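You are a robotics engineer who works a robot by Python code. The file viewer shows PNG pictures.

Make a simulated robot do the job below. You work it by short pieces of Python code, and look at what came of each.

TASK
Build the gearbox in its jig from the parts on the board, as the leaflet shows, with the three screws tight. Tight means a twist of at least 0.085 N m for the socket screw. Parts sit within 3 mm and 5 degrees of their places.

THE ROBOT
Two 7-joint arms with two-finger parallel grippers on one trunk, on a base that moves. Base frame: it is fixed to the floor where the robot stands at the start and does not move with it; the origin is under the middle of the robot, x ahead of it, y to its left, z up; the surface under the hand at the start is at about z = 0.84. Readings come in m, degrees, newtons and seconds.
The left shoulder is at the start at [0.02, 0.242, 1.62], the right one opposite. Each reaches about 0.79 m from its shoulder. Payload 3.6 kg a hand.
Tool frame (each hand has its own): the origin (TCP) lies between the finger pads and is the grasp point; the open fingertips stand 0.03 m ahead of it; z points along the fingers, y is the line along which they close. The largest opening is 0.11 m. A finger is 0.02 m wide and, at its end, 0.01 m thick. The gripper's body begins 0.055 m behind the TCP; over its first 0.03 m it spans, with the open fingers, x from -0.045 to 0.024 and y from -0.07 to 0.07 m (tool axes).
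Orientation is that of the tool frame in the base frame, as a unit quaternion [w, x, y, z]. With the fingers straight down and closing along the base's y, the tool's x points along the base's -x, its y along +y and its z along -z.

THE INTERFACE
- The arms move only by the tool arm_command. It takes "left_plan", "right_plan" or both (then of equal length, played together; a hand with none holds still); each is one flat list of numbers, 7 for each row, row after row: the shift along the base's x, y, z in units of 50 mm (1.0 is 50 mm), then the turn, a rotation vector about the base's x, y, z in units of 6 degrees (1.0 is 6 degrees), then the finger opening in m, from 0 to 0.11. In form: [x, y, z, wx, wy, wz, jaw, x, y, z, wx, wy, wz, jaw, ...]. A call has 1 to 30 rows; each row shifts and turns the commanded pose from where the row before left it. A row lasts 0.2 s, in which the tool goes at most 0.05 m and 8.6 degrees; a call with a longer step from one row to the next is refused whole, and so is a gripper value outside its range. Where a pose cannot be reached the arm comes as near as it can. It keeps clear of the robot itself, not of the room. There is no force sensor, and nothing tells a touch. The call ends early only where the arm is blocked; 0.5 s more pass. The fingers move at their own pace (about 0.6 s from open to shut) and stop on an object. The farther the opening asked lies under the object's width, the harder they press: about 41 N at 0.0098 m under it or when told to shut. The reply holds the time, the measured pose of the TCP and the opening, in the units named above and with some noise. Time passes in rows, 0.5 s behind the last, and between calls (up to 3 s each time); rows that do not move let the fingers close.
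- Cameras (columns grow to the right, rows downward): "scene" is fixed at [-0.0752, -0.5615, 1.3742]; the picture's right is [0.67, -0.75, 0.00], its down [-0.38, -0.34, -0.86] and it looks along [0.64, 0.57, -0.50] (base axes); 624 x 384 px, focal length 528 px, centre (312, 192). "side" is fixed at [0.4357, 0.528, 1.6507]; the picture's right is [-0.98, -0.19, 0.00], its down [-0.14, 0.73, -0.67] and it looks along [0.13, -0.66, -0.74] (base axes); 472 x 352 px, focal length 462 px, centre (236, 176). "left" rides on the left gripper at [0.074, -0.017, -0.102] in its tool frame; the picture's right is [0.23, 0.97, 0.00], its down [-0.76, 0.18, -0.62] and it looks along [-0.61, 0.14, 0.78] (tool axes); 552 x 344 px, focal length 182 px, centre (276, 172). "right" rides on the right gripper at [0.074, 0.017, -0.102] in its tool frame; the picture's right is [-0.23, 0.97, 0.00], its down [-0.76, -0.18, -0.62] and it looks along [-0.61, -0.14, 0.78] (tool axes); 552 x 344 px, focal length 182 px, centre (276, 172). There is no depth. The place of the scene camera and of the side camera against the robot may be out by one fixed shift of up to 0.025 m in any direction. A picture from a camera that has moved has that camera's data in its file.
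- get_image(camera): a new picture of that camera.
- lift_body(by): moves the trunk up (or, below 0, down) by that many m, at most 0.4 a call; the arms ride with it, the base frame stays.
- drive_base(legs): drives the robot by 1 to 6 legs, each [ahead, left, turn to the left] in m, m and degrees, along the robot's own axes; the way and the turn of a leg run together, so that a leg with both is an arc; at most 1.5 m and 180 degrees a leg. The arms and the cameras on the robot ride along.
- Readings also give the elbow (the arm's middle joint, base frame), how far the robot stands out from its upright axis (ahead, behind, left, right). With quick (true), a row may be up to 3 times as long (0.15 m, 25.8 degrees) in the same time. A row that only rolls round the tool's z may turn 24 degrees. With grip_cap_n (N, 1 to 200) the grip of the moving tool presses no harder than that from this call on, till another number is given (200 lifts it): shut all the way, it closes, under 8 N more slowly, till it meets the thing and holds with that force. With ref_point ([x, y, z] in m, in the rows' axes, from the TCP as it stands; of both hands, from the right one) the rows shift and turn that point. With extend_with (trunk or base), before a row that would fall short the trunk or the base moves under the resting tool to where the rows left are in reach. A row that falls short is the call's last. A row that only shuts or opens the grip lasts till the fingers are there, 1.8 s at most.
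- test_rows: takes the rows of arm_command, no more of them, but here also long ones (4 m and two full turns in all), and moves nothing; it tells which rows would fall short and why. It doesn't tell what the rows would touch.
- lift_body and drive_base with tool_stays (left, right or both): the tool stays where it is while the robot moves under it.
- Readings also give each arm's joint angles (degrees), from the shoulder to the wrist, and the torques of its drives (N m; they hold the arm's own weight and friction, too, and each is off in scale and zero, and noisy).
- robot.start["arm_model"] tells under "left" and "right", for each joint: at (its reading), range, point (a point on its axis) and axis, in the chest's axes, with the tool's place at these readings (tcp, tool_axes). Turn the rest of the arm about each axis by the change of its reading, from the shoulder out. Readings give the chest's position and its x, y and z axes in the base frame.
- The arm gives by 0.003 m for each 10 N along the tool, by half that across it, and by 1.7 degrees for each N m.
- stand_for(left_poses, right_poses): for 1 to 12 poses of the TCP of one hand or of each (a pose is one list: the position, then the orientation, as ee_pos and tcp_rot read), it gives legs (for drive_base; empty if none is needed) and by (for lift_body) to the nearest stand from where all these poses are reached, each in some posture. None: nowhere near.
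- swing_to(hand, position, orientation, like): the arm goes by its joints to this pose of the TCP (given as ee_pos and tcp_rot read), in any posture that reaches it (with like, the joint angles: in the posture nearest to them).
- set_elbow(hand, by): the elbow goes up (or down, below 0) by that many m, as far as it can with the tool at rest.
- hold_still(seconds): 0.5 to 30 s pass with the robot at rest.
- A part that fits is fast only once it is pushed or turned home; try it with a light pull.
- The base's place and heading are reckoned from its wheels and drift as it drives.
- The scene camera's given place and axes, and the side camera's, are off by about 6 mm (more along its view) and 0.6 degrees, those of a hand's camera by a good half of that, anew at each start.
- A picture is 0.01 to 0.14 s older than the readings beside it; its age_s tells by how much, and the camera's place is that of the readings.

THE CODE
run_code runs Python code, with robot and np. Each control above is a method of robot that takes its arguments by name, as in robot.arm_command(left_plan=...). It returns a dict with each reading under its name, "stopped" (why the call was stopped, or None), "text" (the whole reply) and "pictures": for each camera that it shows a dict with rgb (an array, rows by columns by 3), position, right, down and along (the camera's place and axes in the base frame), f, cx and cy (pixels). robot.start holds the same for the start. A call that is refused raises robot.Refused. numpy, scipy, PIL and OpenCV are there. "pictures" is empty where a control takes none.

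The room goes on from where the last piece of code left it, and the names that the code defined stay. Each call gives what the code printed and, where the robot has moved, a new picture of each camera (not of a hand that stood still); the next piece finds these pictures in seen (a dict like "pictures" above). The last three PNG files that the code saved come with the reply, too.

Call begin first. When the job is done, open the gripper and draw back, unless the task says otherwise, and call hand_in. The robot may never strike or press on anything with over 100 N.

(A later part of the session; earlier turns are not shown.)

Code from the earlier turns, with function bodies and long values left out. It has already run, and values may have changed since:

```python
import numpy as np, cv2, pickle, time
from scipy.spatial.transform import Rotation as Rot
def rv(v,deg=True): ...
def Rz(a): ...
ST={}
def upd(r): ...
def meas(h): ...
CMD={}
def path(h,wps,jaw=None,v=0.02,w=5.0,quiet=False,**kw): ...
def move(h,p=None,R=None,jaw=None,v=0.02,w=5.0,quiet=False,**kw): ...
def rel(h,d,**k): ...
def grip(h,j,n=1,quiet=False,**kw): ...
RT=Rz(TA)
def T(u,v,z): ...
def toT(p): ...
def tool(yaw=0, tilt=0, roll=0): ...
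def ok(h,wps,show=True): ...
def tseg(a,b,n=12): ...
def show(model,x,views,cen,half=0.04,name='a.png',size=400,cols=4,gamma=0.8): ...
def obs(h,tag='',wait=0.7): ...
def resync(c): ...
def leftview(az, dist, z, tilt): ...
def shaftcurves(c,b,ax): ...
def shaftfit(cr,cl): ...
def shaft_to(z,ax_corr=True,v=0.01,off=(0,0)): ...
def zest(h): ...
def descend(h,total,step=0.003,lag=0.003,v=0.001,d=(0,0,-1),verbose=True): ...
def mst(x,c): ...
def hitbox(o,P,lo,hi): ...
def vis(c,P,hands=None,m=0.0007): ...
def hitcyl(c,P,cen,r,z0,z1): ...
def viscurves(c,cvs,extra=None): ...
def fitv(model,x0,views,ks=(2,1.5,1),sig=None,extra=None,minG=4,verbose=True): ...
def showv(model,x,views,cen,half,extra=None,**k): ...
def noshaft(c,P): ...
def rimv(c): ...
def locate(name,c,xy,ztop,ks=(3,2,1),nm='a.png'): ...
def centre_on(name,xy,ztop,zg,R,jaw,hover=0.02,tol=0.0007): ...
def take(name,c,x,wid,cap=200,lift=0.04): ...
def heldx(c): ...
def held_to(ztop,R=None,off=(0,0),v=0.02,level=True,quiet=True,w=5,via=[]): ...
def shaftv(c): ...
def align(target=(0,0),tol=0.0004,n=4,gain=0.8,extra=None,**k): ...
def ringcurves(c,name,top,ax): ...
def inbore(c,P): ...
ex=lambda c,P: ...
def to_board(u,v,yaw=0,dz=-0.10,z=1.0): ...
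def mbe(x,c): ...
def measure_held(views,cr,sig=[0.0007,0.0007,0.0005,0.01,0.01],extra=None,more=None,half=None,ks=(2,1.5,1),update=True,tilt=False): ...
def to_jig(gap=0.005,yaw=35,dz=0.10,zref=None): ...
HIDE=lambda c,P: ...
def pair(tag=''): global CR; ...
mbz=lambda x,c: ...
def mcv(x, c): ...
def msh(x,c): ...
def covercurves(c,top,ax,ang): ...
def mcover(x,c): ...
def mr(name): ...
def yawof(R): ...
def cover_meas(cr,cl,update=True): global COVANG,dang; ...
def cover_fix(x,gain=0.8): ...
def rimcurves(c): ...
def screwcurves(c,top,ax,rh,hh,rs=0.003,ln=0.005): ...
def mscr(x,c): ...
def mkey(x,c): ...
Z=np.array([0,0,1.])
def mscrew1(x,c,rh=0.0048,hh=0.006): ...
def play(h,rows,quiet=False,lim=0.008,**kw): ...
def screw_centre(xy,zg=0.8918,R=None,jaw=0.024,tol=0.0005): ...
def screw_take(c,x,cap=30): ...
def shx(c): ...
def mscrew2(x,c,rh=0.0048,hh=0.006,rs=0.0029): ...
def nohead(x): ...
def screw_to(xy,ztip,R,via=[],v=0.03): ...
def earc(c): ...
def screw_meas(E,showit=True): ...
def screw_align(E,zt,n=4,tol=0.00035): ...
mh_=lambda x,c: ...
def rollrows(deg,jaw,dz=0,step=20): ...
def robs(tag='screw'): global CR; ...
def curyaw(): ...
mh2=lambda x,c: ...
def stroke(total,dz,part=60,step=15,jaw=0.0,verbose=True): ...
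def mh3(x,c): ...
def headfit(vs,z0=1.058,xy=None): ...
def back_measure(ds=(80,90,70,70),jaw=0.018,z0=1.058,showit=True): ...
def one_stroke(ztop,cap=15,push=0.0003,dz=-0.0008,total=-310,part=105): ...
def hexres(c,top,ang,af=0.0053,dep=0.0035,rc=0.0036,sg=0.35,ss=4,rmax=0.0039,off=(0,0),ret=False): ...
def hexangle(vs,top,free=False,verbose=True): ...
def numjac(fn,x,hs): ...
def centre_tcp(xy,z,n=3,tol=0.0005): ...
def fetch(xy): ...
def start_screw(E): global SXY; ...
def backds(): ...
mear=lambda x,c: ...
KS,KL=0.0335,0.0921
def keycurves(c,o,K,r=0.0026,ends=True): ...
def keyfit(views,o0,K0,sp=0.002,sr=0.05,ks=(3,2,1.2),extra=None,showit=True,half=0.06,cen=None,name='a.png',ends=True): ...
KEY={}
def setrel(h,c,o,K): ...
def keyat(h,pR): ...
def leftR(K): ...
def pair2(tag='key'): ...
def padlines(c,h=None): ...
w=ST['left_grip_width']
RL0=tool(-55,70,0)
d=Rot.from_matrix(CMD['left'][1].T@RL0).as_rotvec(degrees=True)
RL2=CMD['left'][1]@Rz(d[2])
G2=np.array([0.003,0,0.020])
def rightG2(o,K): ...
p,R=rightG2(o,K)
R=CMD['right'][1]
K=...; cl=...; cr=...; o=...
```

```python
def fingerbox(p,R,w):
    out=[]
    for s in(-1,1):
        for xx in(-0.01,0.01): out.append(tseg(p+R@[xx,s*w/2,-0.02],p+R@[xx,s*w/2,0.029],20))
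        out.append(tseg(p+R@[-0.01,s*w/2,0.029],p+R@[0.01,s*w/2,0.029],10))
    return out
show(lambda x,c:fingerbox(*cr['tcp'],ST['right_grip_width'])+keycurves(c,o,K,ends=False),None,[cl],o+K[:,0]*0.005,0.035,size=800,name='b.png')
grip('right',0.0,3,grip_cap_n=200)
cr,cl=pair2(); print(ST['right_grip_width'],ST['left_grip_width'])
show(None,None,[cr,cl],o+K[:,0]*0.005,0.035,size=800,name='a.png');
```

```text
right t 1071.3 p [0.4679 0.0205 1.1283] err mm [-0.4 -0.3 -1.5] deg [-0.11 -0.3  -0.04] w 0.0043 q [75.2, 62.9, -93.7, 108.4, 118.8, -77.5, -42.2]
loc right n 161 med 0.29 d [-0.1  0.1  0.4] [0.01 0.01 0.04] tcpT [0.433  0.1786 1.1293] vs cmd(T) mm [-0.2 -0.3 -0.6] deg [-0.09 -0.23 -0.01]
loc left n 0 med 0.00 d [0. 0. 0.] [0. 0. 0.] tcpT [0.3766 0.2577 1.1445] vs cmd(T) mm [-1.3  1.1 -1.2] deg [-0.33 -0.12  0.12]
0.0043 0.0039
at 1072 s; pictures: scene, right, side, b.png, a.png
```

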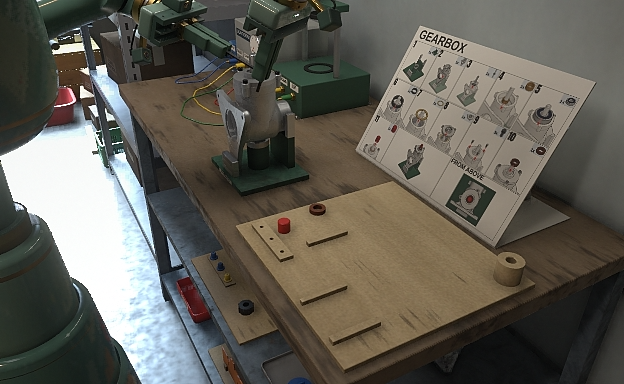

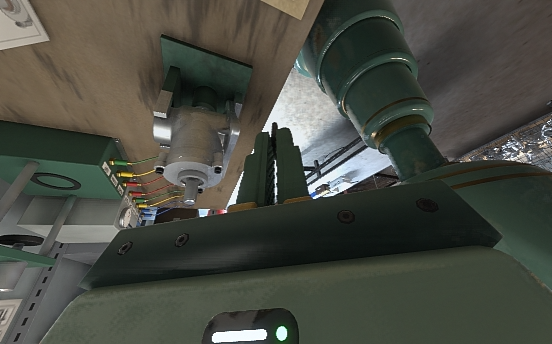

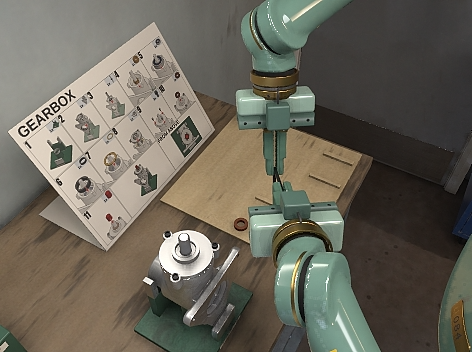

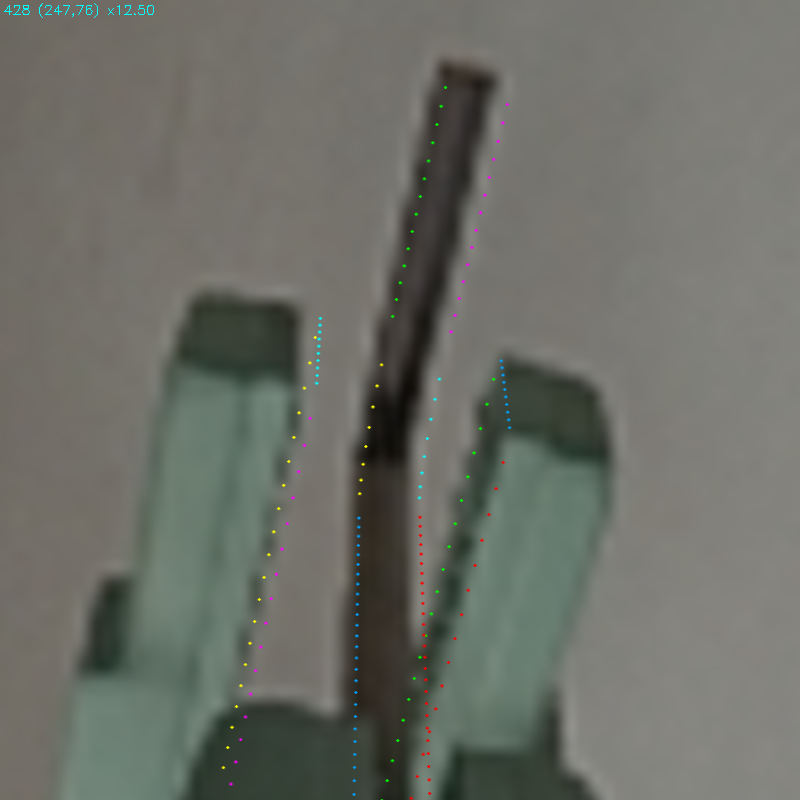

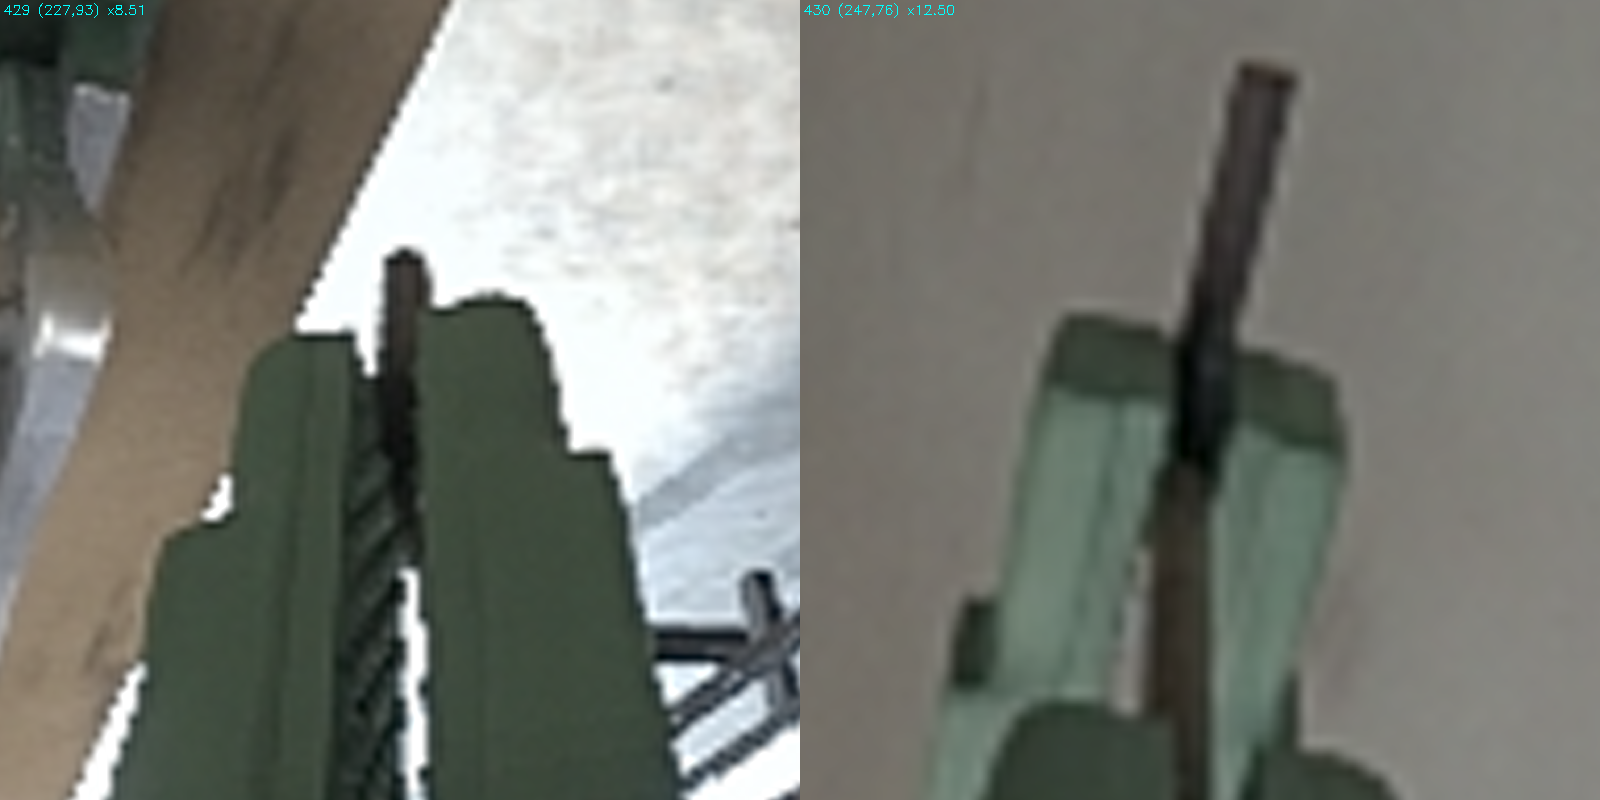

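```python
HO=dict(R=(cr['tcp'][0].copy(),cr['tcp'][1].copy()),L=(cl['tcp'][0].copy(),cl['tcp'][1].copy()))
grip('left',0.02,3)
rel('left',-CMD['left'][1][:,2]*0.05,v=0.008,quiet=True)
p,R=leftview(-55,0.165,1.13,62); wp=[(T(0.33,0.38,1.17),tool(-55,68)),(T(0.36,0.47,1.15),tool(-55,64)),(p,R)]
assert ok('left',wp); path('left',wp[:2],v=0.025,quiet=True); path('left',wp[2:],jaw=0.11,v=0.015)
c=obs('right','key'); resync(c); print(ST['right_grip_width'])
keyfit([c],*keyat('right',c['tcp']),sp=0.0003,sr=0.003,ks=(1.5,1),half=0.03,cen=c['tcp'][0]+c['tcp'][1][:,2]*0.035);
```

```text
left t 1073.0 p [0.442  0.1144 1.1446] err mm [-0.7  1.7 -1.1] deg [-0.35  0.01  0.15] w 0.0198 q [16.9, 1.4, -48.7, 101.7, 57.8, -55.1, -14.5]
left t 1078.0 p [0.5343 0.3281 1.1296] err mm [-0.5  1.1 -0.4] deg [-0.38  0.24 -0.11] w 0.1093 q [25.1, 28.7, -36.7, 99.5, 96.9, -62.8, -31.0]
loc right n 176 med 0.17 d [-0.1  0.1  0.4] [ 0.02 -0.02  0.05] tcpT [0.4329 0.1789 1.1291] vs cmd(T) mm [-0.3  0.  -0.7] deg [-0.15 -0.27  0.07]
0.0043
key d(s,l,n) mm [ 0.1  -0.24 -0.06] rot deg [-0.   0.1 -0. ]
at 1079 s; pictures: scene, left, side, a.png
```

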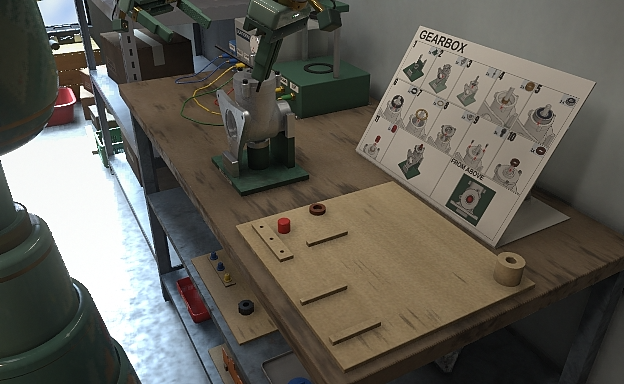

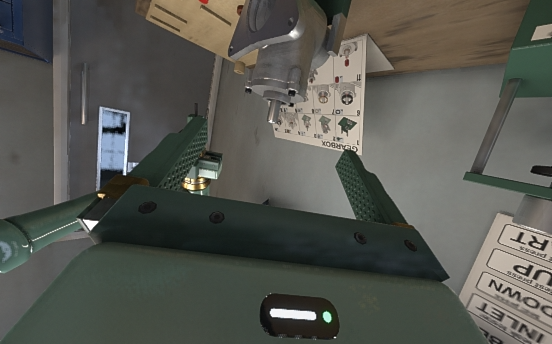

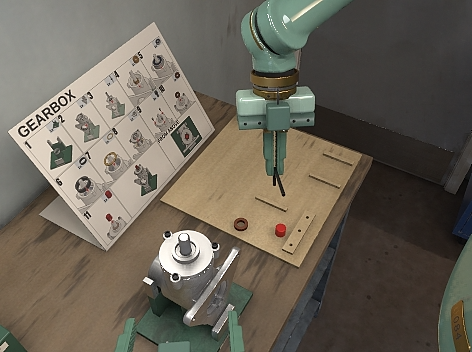

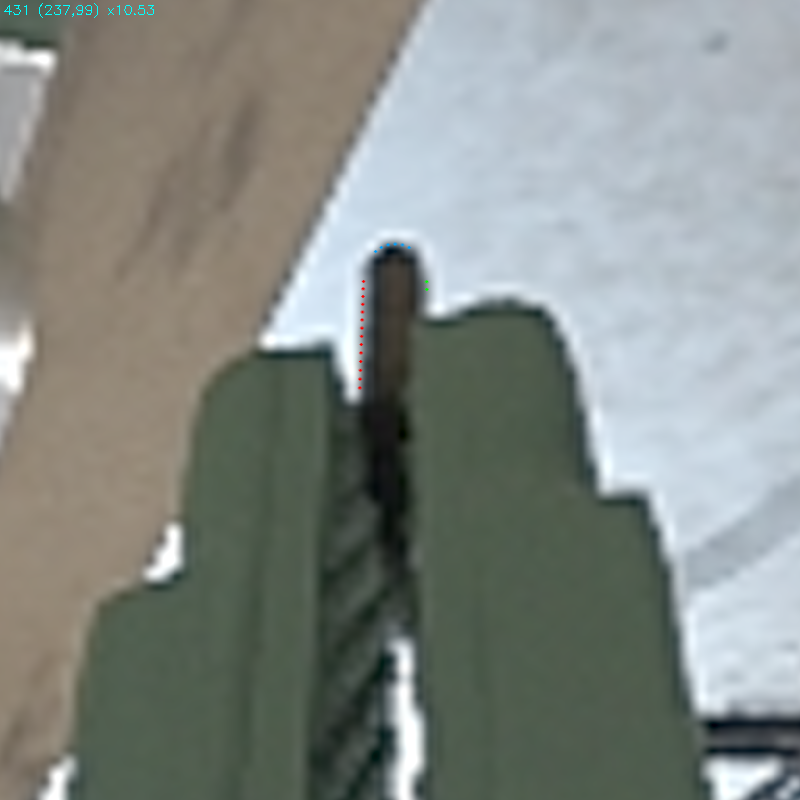

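```python
def key_to(xy,ztip,yaw,via=[],v=0.03,w=6):
    R=tool(yaw,0); R=rv(np.cross(R@KEY['right'][1][:,0],-Z),False)@R
    tip=KEY['right'][0]+KEY['right'][1][:,0]*KS
    wp=via+[(T(xy[0],xy[1],ztip)-R@tip,R)]; assert ok('right',wp); path('right',wp,v=v,w=w,quiet=True)
def nokey(o,K):
    def f(c,P):
        ok_=~hitcyl(c,P,o+K[:,0]*KS,0.0032,(o+K[:,0]*KS)[2]-0.0003,o[2])
        return ok_&~hitbox(K.T@(c['position']-o),(P-o)@K,[-0.0035,0,-0.003],[0.0035,KL+0.001,0.003])
    return f
def key_meas(xy,calib=False,showit=True):
    global HIDE
    cr=robs('key'); o,K=keyat('right',cr['tcp']); H0=HIDE; HIDE=nokey(o,K)
    cr,cl=pair('key'); HIDE=H0
    o0,K0=keyat('right',cr['tcp'])
    o,K=keyfit([cr,cl],o0,K0,sp=0.001 if calib else 0.0005,sr=[0.003,0.004,0.01],ks=(2,1.5,1),extra=noshaft,showit=False)
    if calib: setrel('right',cr,o,K)
    tip=toT(o+K[:,0]*KS); tip0=toT(o0+K0[:,0]*KS); ex=lambda c,P:noshaft(c,P)&nokey(o,K)(c,P)
    mh4=lambda x,c:screwcurves(c,T(*x[:3]),Z,0.0047,0.0064)
    xs=fitv(mh4,[xy[0],xy[1],1.0552],[cr,cl],sig=[0.0007,0.0007,0.0001],extra=ex,ks=(1.5,1),verbose=False)
    print('screw',xs.round(4),'| tip-screw mm',((tip-xs)*1000).round(2),'by hand',((tip0-xs)*1000).round(2),'| lean',np.degrees(toT(K[:,0])[:2]).round(1),'yaw %.1f'%np.degrees(np.arctan2(*toT(K[:,1])[1::-1])))
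    if showit: show(lambda x,c:viscurves(c,keycurves(c,o,K),noshaft)+viscurves(c,mh4(xs,c),ex),None,[cr,cl],T(*xs)+Z*0.01,0.024,size=800)
    return tip,tip0,xs,cr,cl
S0=np.array([0.5293,0.3441])
key_to(S0,1.064,29.7,via=[(T(0.48,0.21,1.17),tool(80,8)),(T(0.53,0.28,1.17),tool(35,0)),(T(0.53,0.343,1.15),tool(30,0))])
tip,tip0,xs,cr,cl=key_meas(S0,calib=True)
show(lambda x,c:viscurves(c,keycurves(c,*keyat('right',cr['tcp'])),noshaft),None,[cl],T(*xs)+Z*0.02+T(0.03,0.02,0),0.07,size=900,name='b.png');
```

```text
loc right n 219 med 0.11 d [ 0.5  0.2 -0.4] [0.01 0.05 0.08] tcpT [0.5324 0.3454 1.1171] vs cmd(T) mm [ 1.1  0.1 -0.3] deg [ 0.12  0.06 -0.26]
key d(s,l,n) mm [-1.4  -0.88 -0.08] rot deg [ 0.1  0.  -0.3]
right corner in tool mm [ 3.23  0.01 18.51] s [0.009 0.002 1.   ] l [-1.    -0.     0.009]
screw [0.529  0.3433 1.0552] | tip-screw mm [0.28 1.01 9.9 ] by hand [1.25 1.46 8.5 ] | lean [-0.4 -0. ] yaw 29.5
at 1085 s; pictures: scene, right, side, a.png, b.png
```

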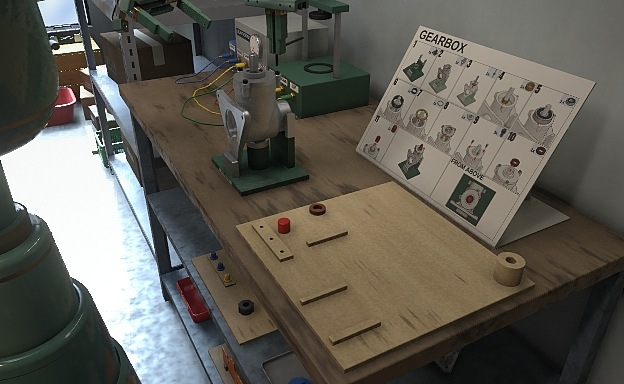

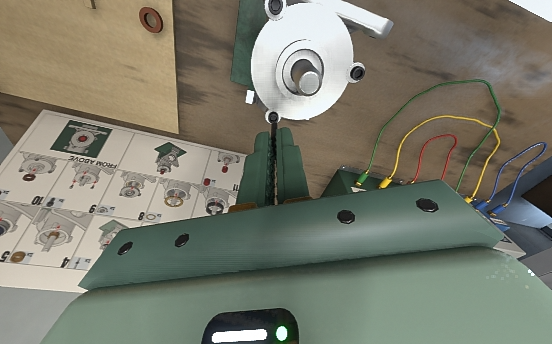

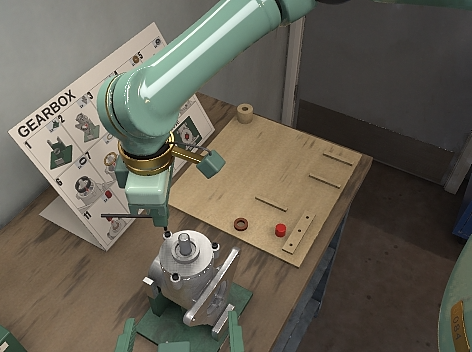

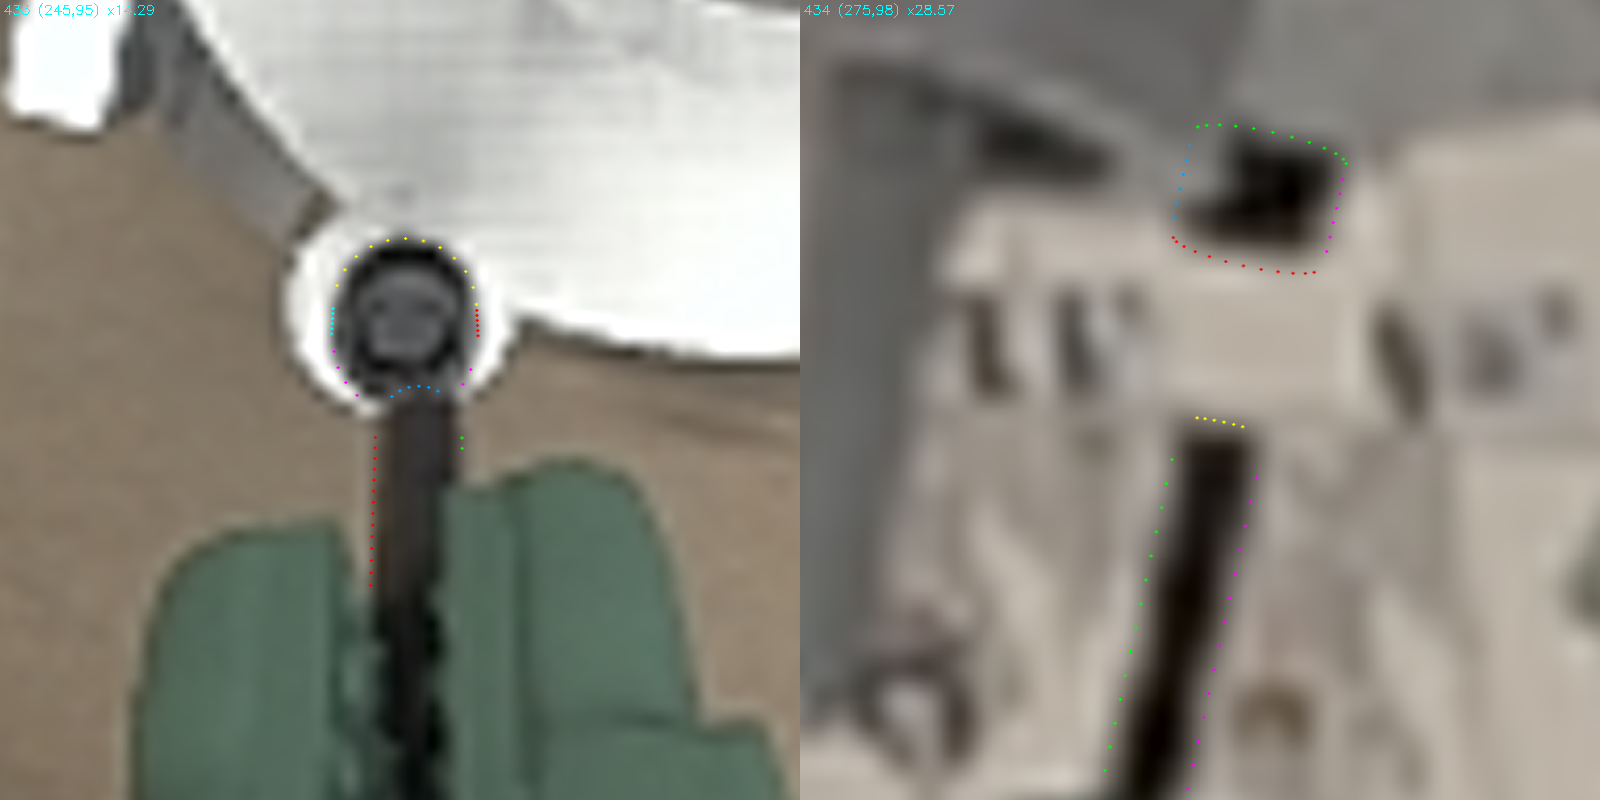

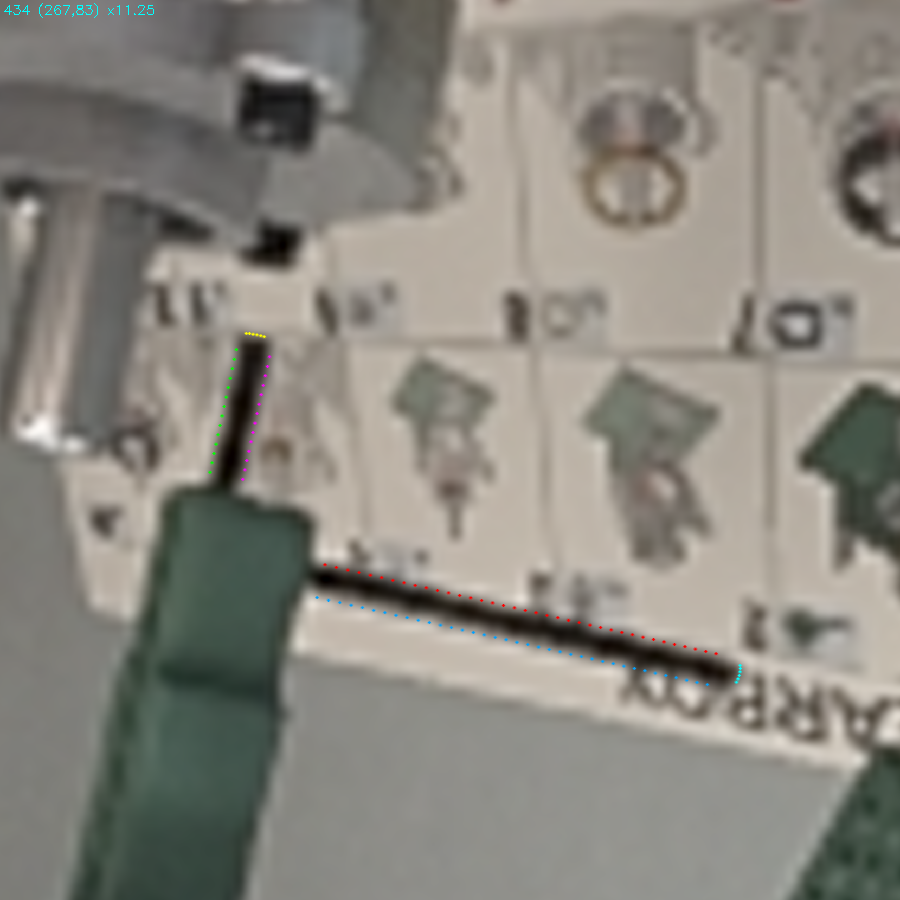

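```python
def key_align(xy,gap=0.002,n=5,tol=0.0003):
    for it in range(n):
        tip,tip0,xs,cr,cl=key_meas(xy); xy=xs[:2]; e=np.r_[xy,1.055+gap]-0.5*(tip+tip0)
        if (np.linalg.norm(e[:2])<tol and abs(e[2])<0.001) or it==n-1: break
        if abs(e[2])<0.0008: e[2]=0
        rel('right',RT@(e*[0.8,0.8,0.9]),v=0.002,quiet=True)
    return tip,tip0,xs,cr,cl
HX=hexangle([cr],T(*xs))
rel('right',T(-0.0003,-0.001,-0.006),v=0.003,quiet=True)
tip,tip0,xs,cr,cl=key_align(xs[:2])
```

```text
hex angle 1.9 [(np.float64(0.294), np.float64(1.9)), (np.float64(0.294), np.float64(1.4)), (np.float64(0.294), np.float64(1.2))] 
loc right n 216 med 0.13 d [ 0.  -0.2 -0.3] [0.   0.06 0.  ] tcpT [0.5317 0.3436 1.1108] vs cmd(T) mm [ 0.8 -0.7 -0.6] deg [ 0.09  0.05 -0.26]
key d(s,l,n) mm [0.05 0.26 0.11] rot deg [ 0.1 -0.1  0.2]
screw [0.529  0.3433 1.0552] | tip-screw mm [ 0.03 -0.89  3.79] by hand [-0.35 -0.94  3.85] | lean [-0.2 -0. ] yaw 29.4
loc right n 216 med 0.11 d [-0.7  0.7  1. ] [-0.02  0.07  0.04] tcpT [0.5319 0.3442 1.1091] vs cmd(T) mm [ 0.8 -0.9 -0.5] deg [ 0.09  0.07 -0.28]
key d(s,l,n) mm [ 0.6  -0.56 -0.05] rot deg [0.1 0.  0.6]
screw [0.529  0.3433 1.0552] | tip-screw mm [-0.43 -0.35  1.42] by hand [-0.21 -0.3   2.01] | lean [0.1 0.3] yaw 29.3
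loc right n 221 med 0.13 d [-0.6  0.8  1. ] [-0.01  0.07  0.04] tcpT [0.5319 0.3443 1.1091] vs cmd(T) mm [ 0.6 -1.1 -0.5] deg [ 0.09  0.08 -0.28]
key d(s,l,n) mm [ 0.64 -0.57 -0.07] rot deg [0.2 0.  0.6]
screw [0.5289 0.3432 1.0552] | tip-screw mm [-0.48 -0.28  1.39] by hand [-0.24 -0.25  2.03] | lean [0.1 0.3] yaw 29.3
loc right n 227 med 0.13 d [-0.4  0.2  0.7] [-0.02  0.1   0.02] tcpT [0.5323 0.3444 1.1095] vs cmd(T) mm [ 0.7 -1.1 -0.1] deg [ 0.08  0.06 -0.27]
key d(s,l,n) mm [ 0.29 -0.53 -0.09] rot deg [ 0.1 -0.   0.2]
screw [0.5289 0.3433 1.0552] | tip-screw mm [-0.17 -0.22  2.17] by hand [ 0.25 -0.07  2.46] | lean [-0.2  0. ] yaw 29.3
at 1092 s; pictures: scene, right, side, a.png
```

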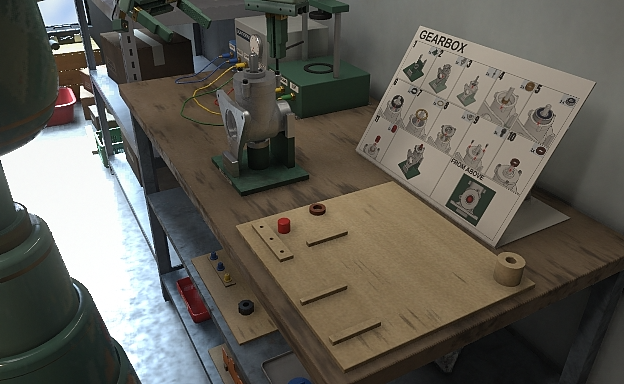

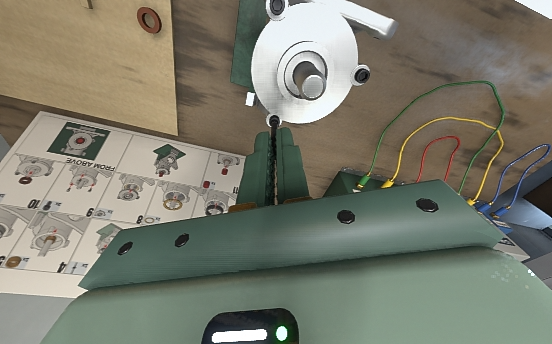

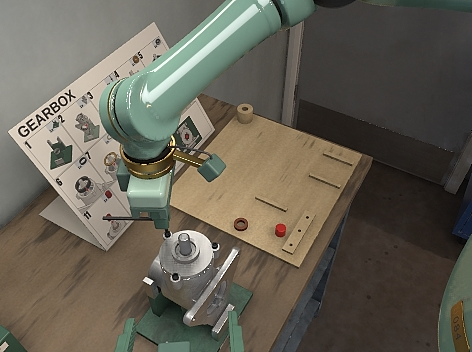

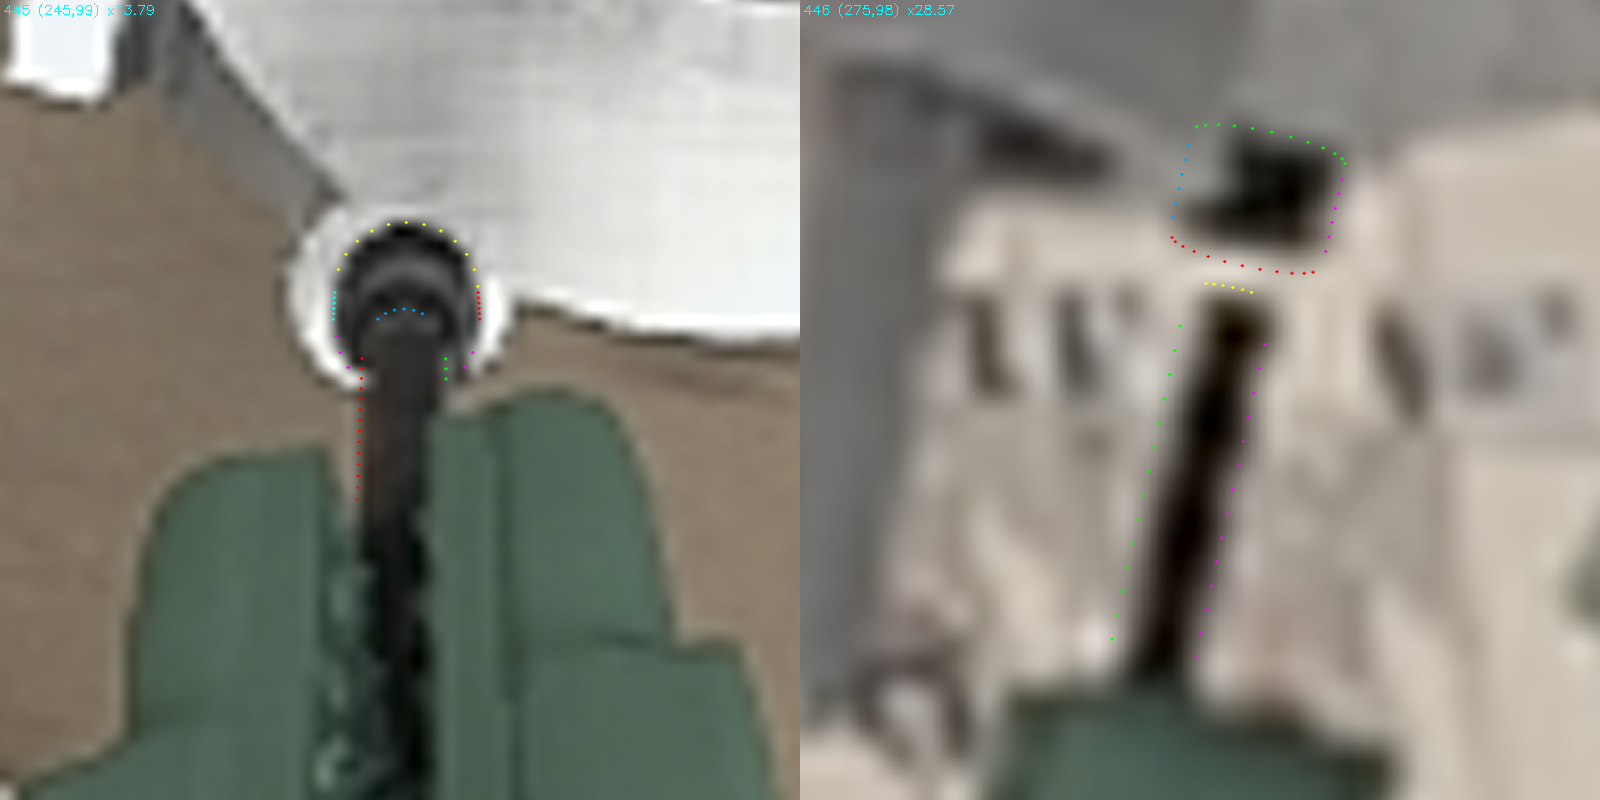

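```python
def tq(n=6):
    a=[]
    for i in range(n): upd(robot.hold_still(seconds=0.5)); a.append(ST['right_joint torques'])
    a=np.array(a); return a.mean(0),a.std(0)
TQ0,sd=tq(10); print(TQ0.round(3),sd.round(3))
resync(cr); CMD['right']=(CMD['right'][0],cr['cmd'][1])
rel('right',[0,0,-0.003],v=0.001,quiet=True); rel('right',[0,0,-0.0035],v=0.001); print(ST['right_joint torques'])
tip,tip0,xs,cr,cl=key_meas(xs[:2])
```

```text
[17.195  0.187  6.449 -0.36  -0.033 -0.015 -0.024] [0.175 0.137 0.122 0.089 0.023 0.02  0.017]
right t 1098.6 p [0.6176 0.1426 1.103 ] err mm [-0.1 -0.4 -0.2] deg [ 0.1  -0.12 -0.28] w 0.0043 q [85.6, 19.2, -108.6, 68.0, 116.3, -81.8, 63.1]
[17.21, 0.0, 6.36, -0.42, -0.12, 0.1, 0.0]
loc right n 220 med 0.14 d [-0.5  0.3 -0.1] [ 0.02  0.15 -0.01] tcpT [0.532  0.3444 1.1031] vs cmd(T) mm [-0.2 -0.3 -0.1] deg [ 0.06  0.12 -0.26]
key d(s,l,n) mm [ 0.32 -0.38 -0.02] rot deg [ 0.1 -0.1  0.4]
screw [0.5289 0.3433 1.0552] | tip-screw mm [-0.22 -0.26 -4.3 ] by hand [-0.07 -0.16 -3.98] | lean [-0.1  0.1] yaw 29.4
at 1100 s; pictures: scene, right, side, a.png
```

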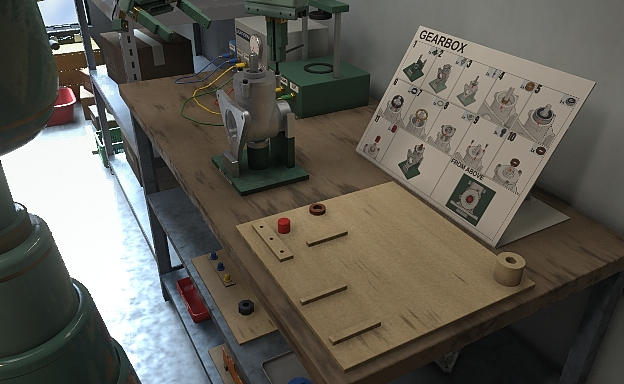

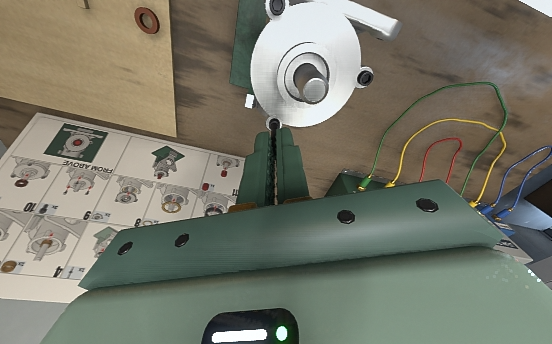

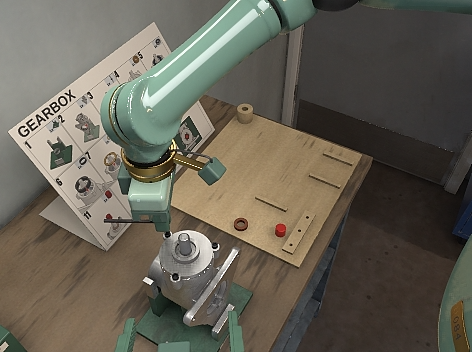

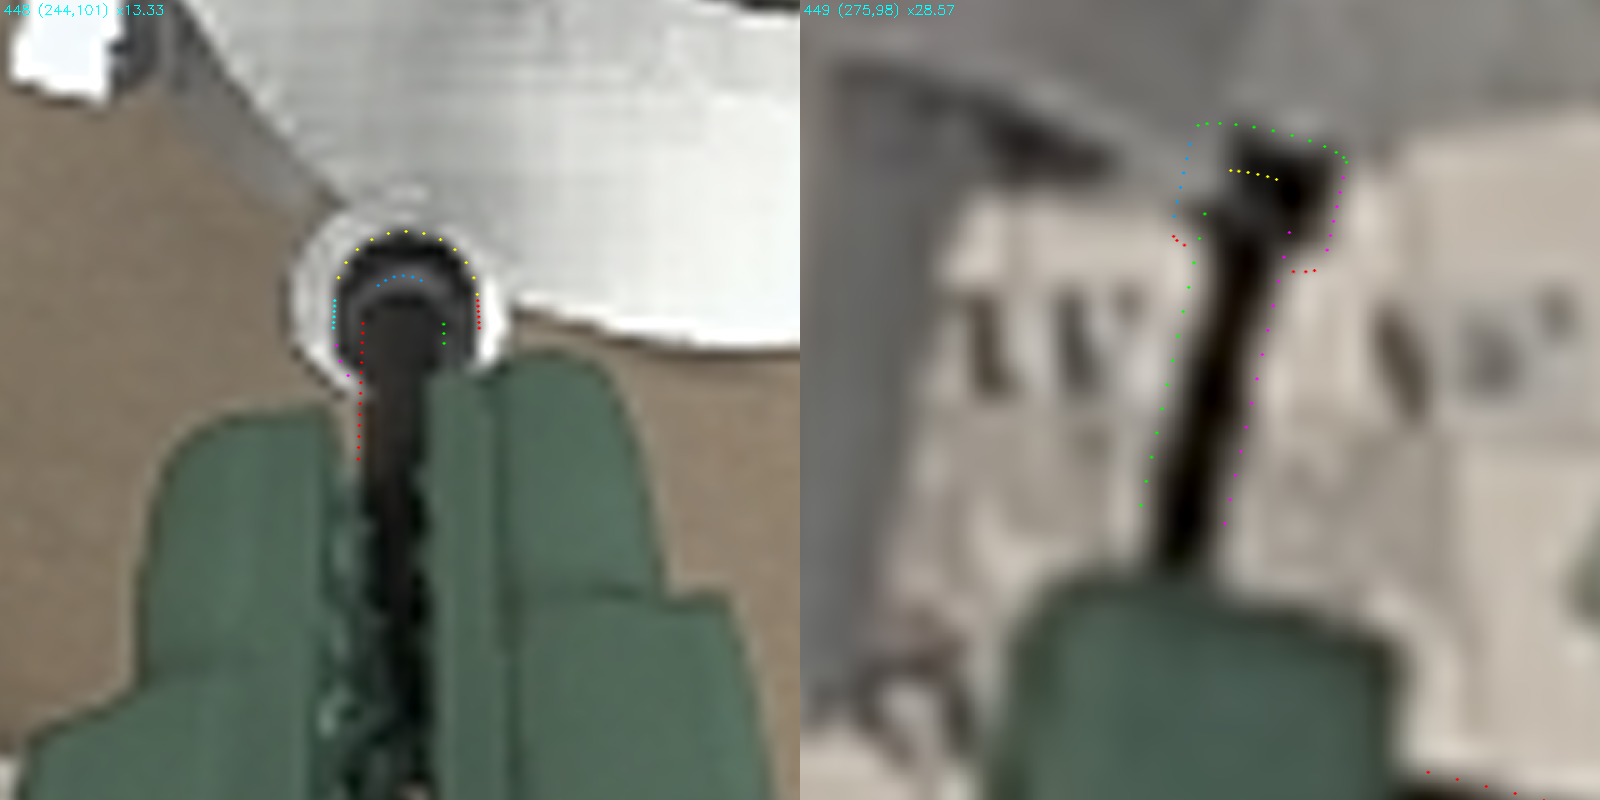

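```python
def key_turn(deg):
    p,R=CMD['right']; tip=p+R@(KEY['right'][0]+KEY['right'][1][:,0]*KS); Rd=Rz(deg)
    move('right',tip+Rd@(p-tip),Rd@R,w=3,quiet=True)
def tighten(target=0.25,maxdeg=60,step=5):
    tot=0; out=[]
    while tot<maxdeg:
        key_turn(-step); tot+=step; t,_=tq(3); d=t-TQ0
        er=Rot.from_matrix(meas('right')[1]@CMD['right'][1].T).as_rotvec(degrees=True)
        print('turned',tot,'q7',ST['right_joint angles'][6],'twist %.3f'%d[6],'others',d[:6].round(2),'lag %.2f'%er[2],'w',ST['right_grip_width']); out.append((tot,d[6]))
        if d[6]>target: break
        if d[6]>target*0.6: step=min(step,3)
    return out
rel('right',[0,0,-0.001],v=0.001,quiet=True)
o1=tighten(0.22,45)
tip,tip0,xs,cr,cl=key_meas(xs[:2])
```

```text
turned 5 q7 67.5 twist 0.034 others [-1.07  0.01 -0.65 -0.23 -0.19  0.18] lag 0.13 w 0.0043
turned 10 q7 72.2 twist 0.071 others [-1.04 -0.09 -0.93 -0.28 -0.16  0.15] lag -0.03 w 0.0043
turned 15 q7 77.4 twist 0.047 others [-0.08  0.11 -0.16 -0.13 -0.08  0.18] lag 0.04 w 0.0043
turned 20 q7 82.0 twist 0.054 others [-1.16 -0.41 -0.76 -0.18 -0.05  0.23] lag -0.01 w 0.0043
turned 25 q7 86.9 twist 0.051 others [-1.57 -0.02 -0.78 -0.2  -0.02  0.25] lag 0.03 w 0.0043
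turned 30 q7 92.1 twist 0.124 others [-1.3  -0.37 -1.06 -0.33 -0.05  0.24] lag 0.03 w 0.0043
turned 35 q7 96.9 twist 0.097 others [-1.72  0.14 -1.09 -0.29 -0.04  0.19] lag -0.09 w 0.0043
turned 40 q7 101.4 twist 0.094 others [-1.52 -0.02 -1.16 -0.58 -0.12  0.14] lag -0.07 w 0.0043
turned 45 q7 105.7 twist 0.087 others [-1.87 -0.72 -1.12 -0.12  0.17  0.27] lag -0.18 w 0.0043
loc right n 165 med 0.15 d [-0.  -0.5  0.4] [-0.06  0.03 -0.01] tcpT [0.5323 0.3424 1.1031] vs cmd(T) mm [-0.2  0.2  0.9] deg [-0.1   0.04 -0.2 ]
key d(s,l,n) mm [ 0.79 -0.69 -0.2 ] rot deg [-0.1 -0.1  0.1]
screw [0.5289 0.3432 1.0553] | tip-screw mm [-0.84  0.31 -4.76] by hand [-0.26 -0.01 -3.97] | lean [-0.3 -0.1] yaw -15.4
at 1122 s; pictures: scene, right, side, a.png
```

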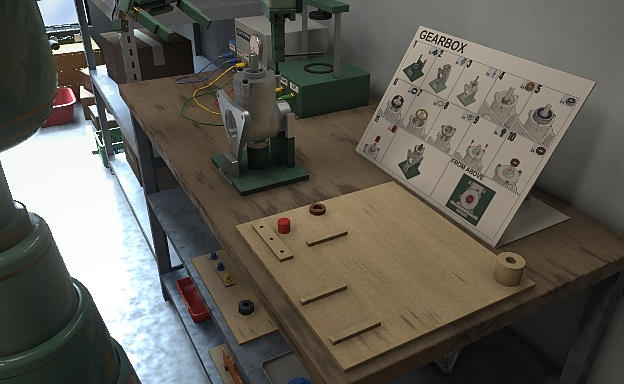

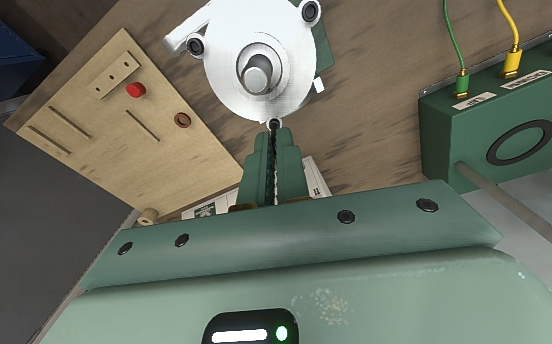

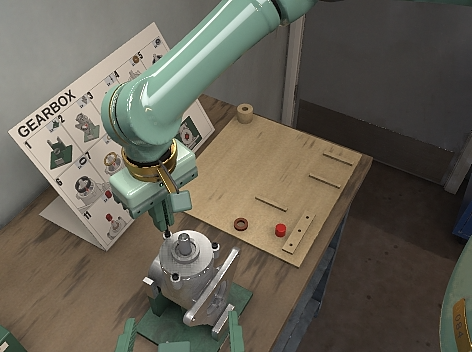

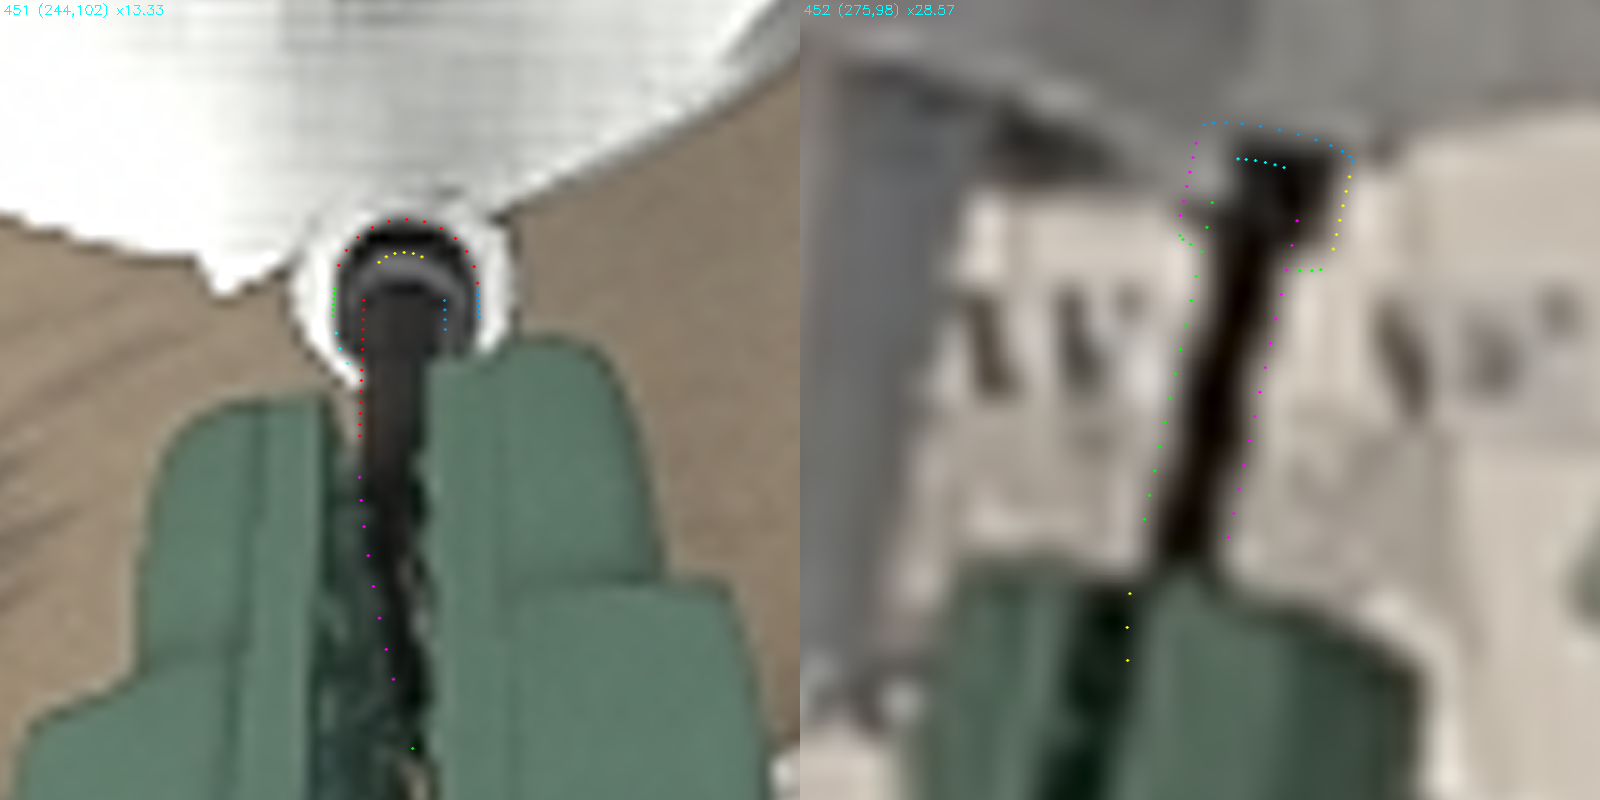

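```python
o1+=tighten(0.2,55)
tip,tip0,xs,cr,cl=key_meas(xs[:2])
```

```text
turned 5 q7 110.6 twist 0.127 others [-2.01  0.01 -1.19  0.01  0.27  0.12] lag 0.07 w 0.0043
turned 8 q7 113.9 twist 0.137 others [-1.88 -0.59 -1.17 -0.16  0.25  0.36] lag -0.23 w 0.0043
turned 11 q7 116.7 twist 0.147 others [-2.14 -0.92 -1.21 -0.21  0.27  0.33] lag -0.06 w 0.0043
turned 14 q7 119.1 twist 0.117 others [-1.78 -0.62 -1.17 -0.09  0.22  0.34] lag -0.09 w 0.0043
turned 17 q7 122.4 twist 0.114 others [-2.23 -0.34 -1.06 -0.09  0.23  0.33] lag -0.26 w 0.0044
turned 20 q7 124.9 twist 0.131 others [-1.56 -0.   -1.29 -0.7  -0.04  0.28] lag 0.07 w 0.0044
turned 23 q7 127.8 twist 0.121 others [-1.53  0.01 -1.46 -0.8   0.    0.32] lag 0.05 w 0.0044
turned 26 q7 130.4 twist 0.167 others [-1.81 -0.22 -1.23 -0.88  0.    0.32] lag 0.02 w 0.0044
turned 29 q7 133.3 twist 0.147 others [-1.   -0.18 -1.03 -1.17 -0.15  0.55] lag -0.07 w 0.0044
turned 32 q7 136.2 twist 0.184 others [-1.38  0.12 -1.15 -0.93 -0.01  0.34] lag -0.05 w 0.0044
turned 35 q7 138.9 twist 0.147 others [-1.04  0.09 -1.09 -1.06 -0.13  0.39] lag -0.01 w 0.0044
turned 38 q7 141.8 twist 0.147 others [-1.24  0.17 -1.19 -1.18 -0.09  0.29] lag 0.03 w 0.0044
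turned 41 q7 145.0 twist 0.144 others [-1.98 -0.74 -1.22 -0.38  0.23  0.38] lag -0.15 w 0.0044
turned 44 q7 147.6 twist 0.201 others [-1.72  0.12 -1.43 -0.97  0.03  0.32] lag 0.23 w 0.0044
loc right n 15 med 0.18 d [ 0.1 -0.8  0.2] [-0.07 -0.01  0.03] tcpT [0.5306 0.3401 1.1029] vs cmd(T) mm [-0.4 -0.1  0.7] deg [-0.1   0.15  0.02]
key d(s,l,n) mm [ 1.01 -0.53 -0.06] rot deg [-0.  -0.2 -0.2]
screw [0.5291 0.3429 1.0552] | tip-screw mm [-0.68  0.83 -4.9 ] by hand [-0.27  0.32 -3.9 ] | lean [-0.6  0.3] yaw -59.2
at 1152 s; pictures: scene, right, side, a.png
```

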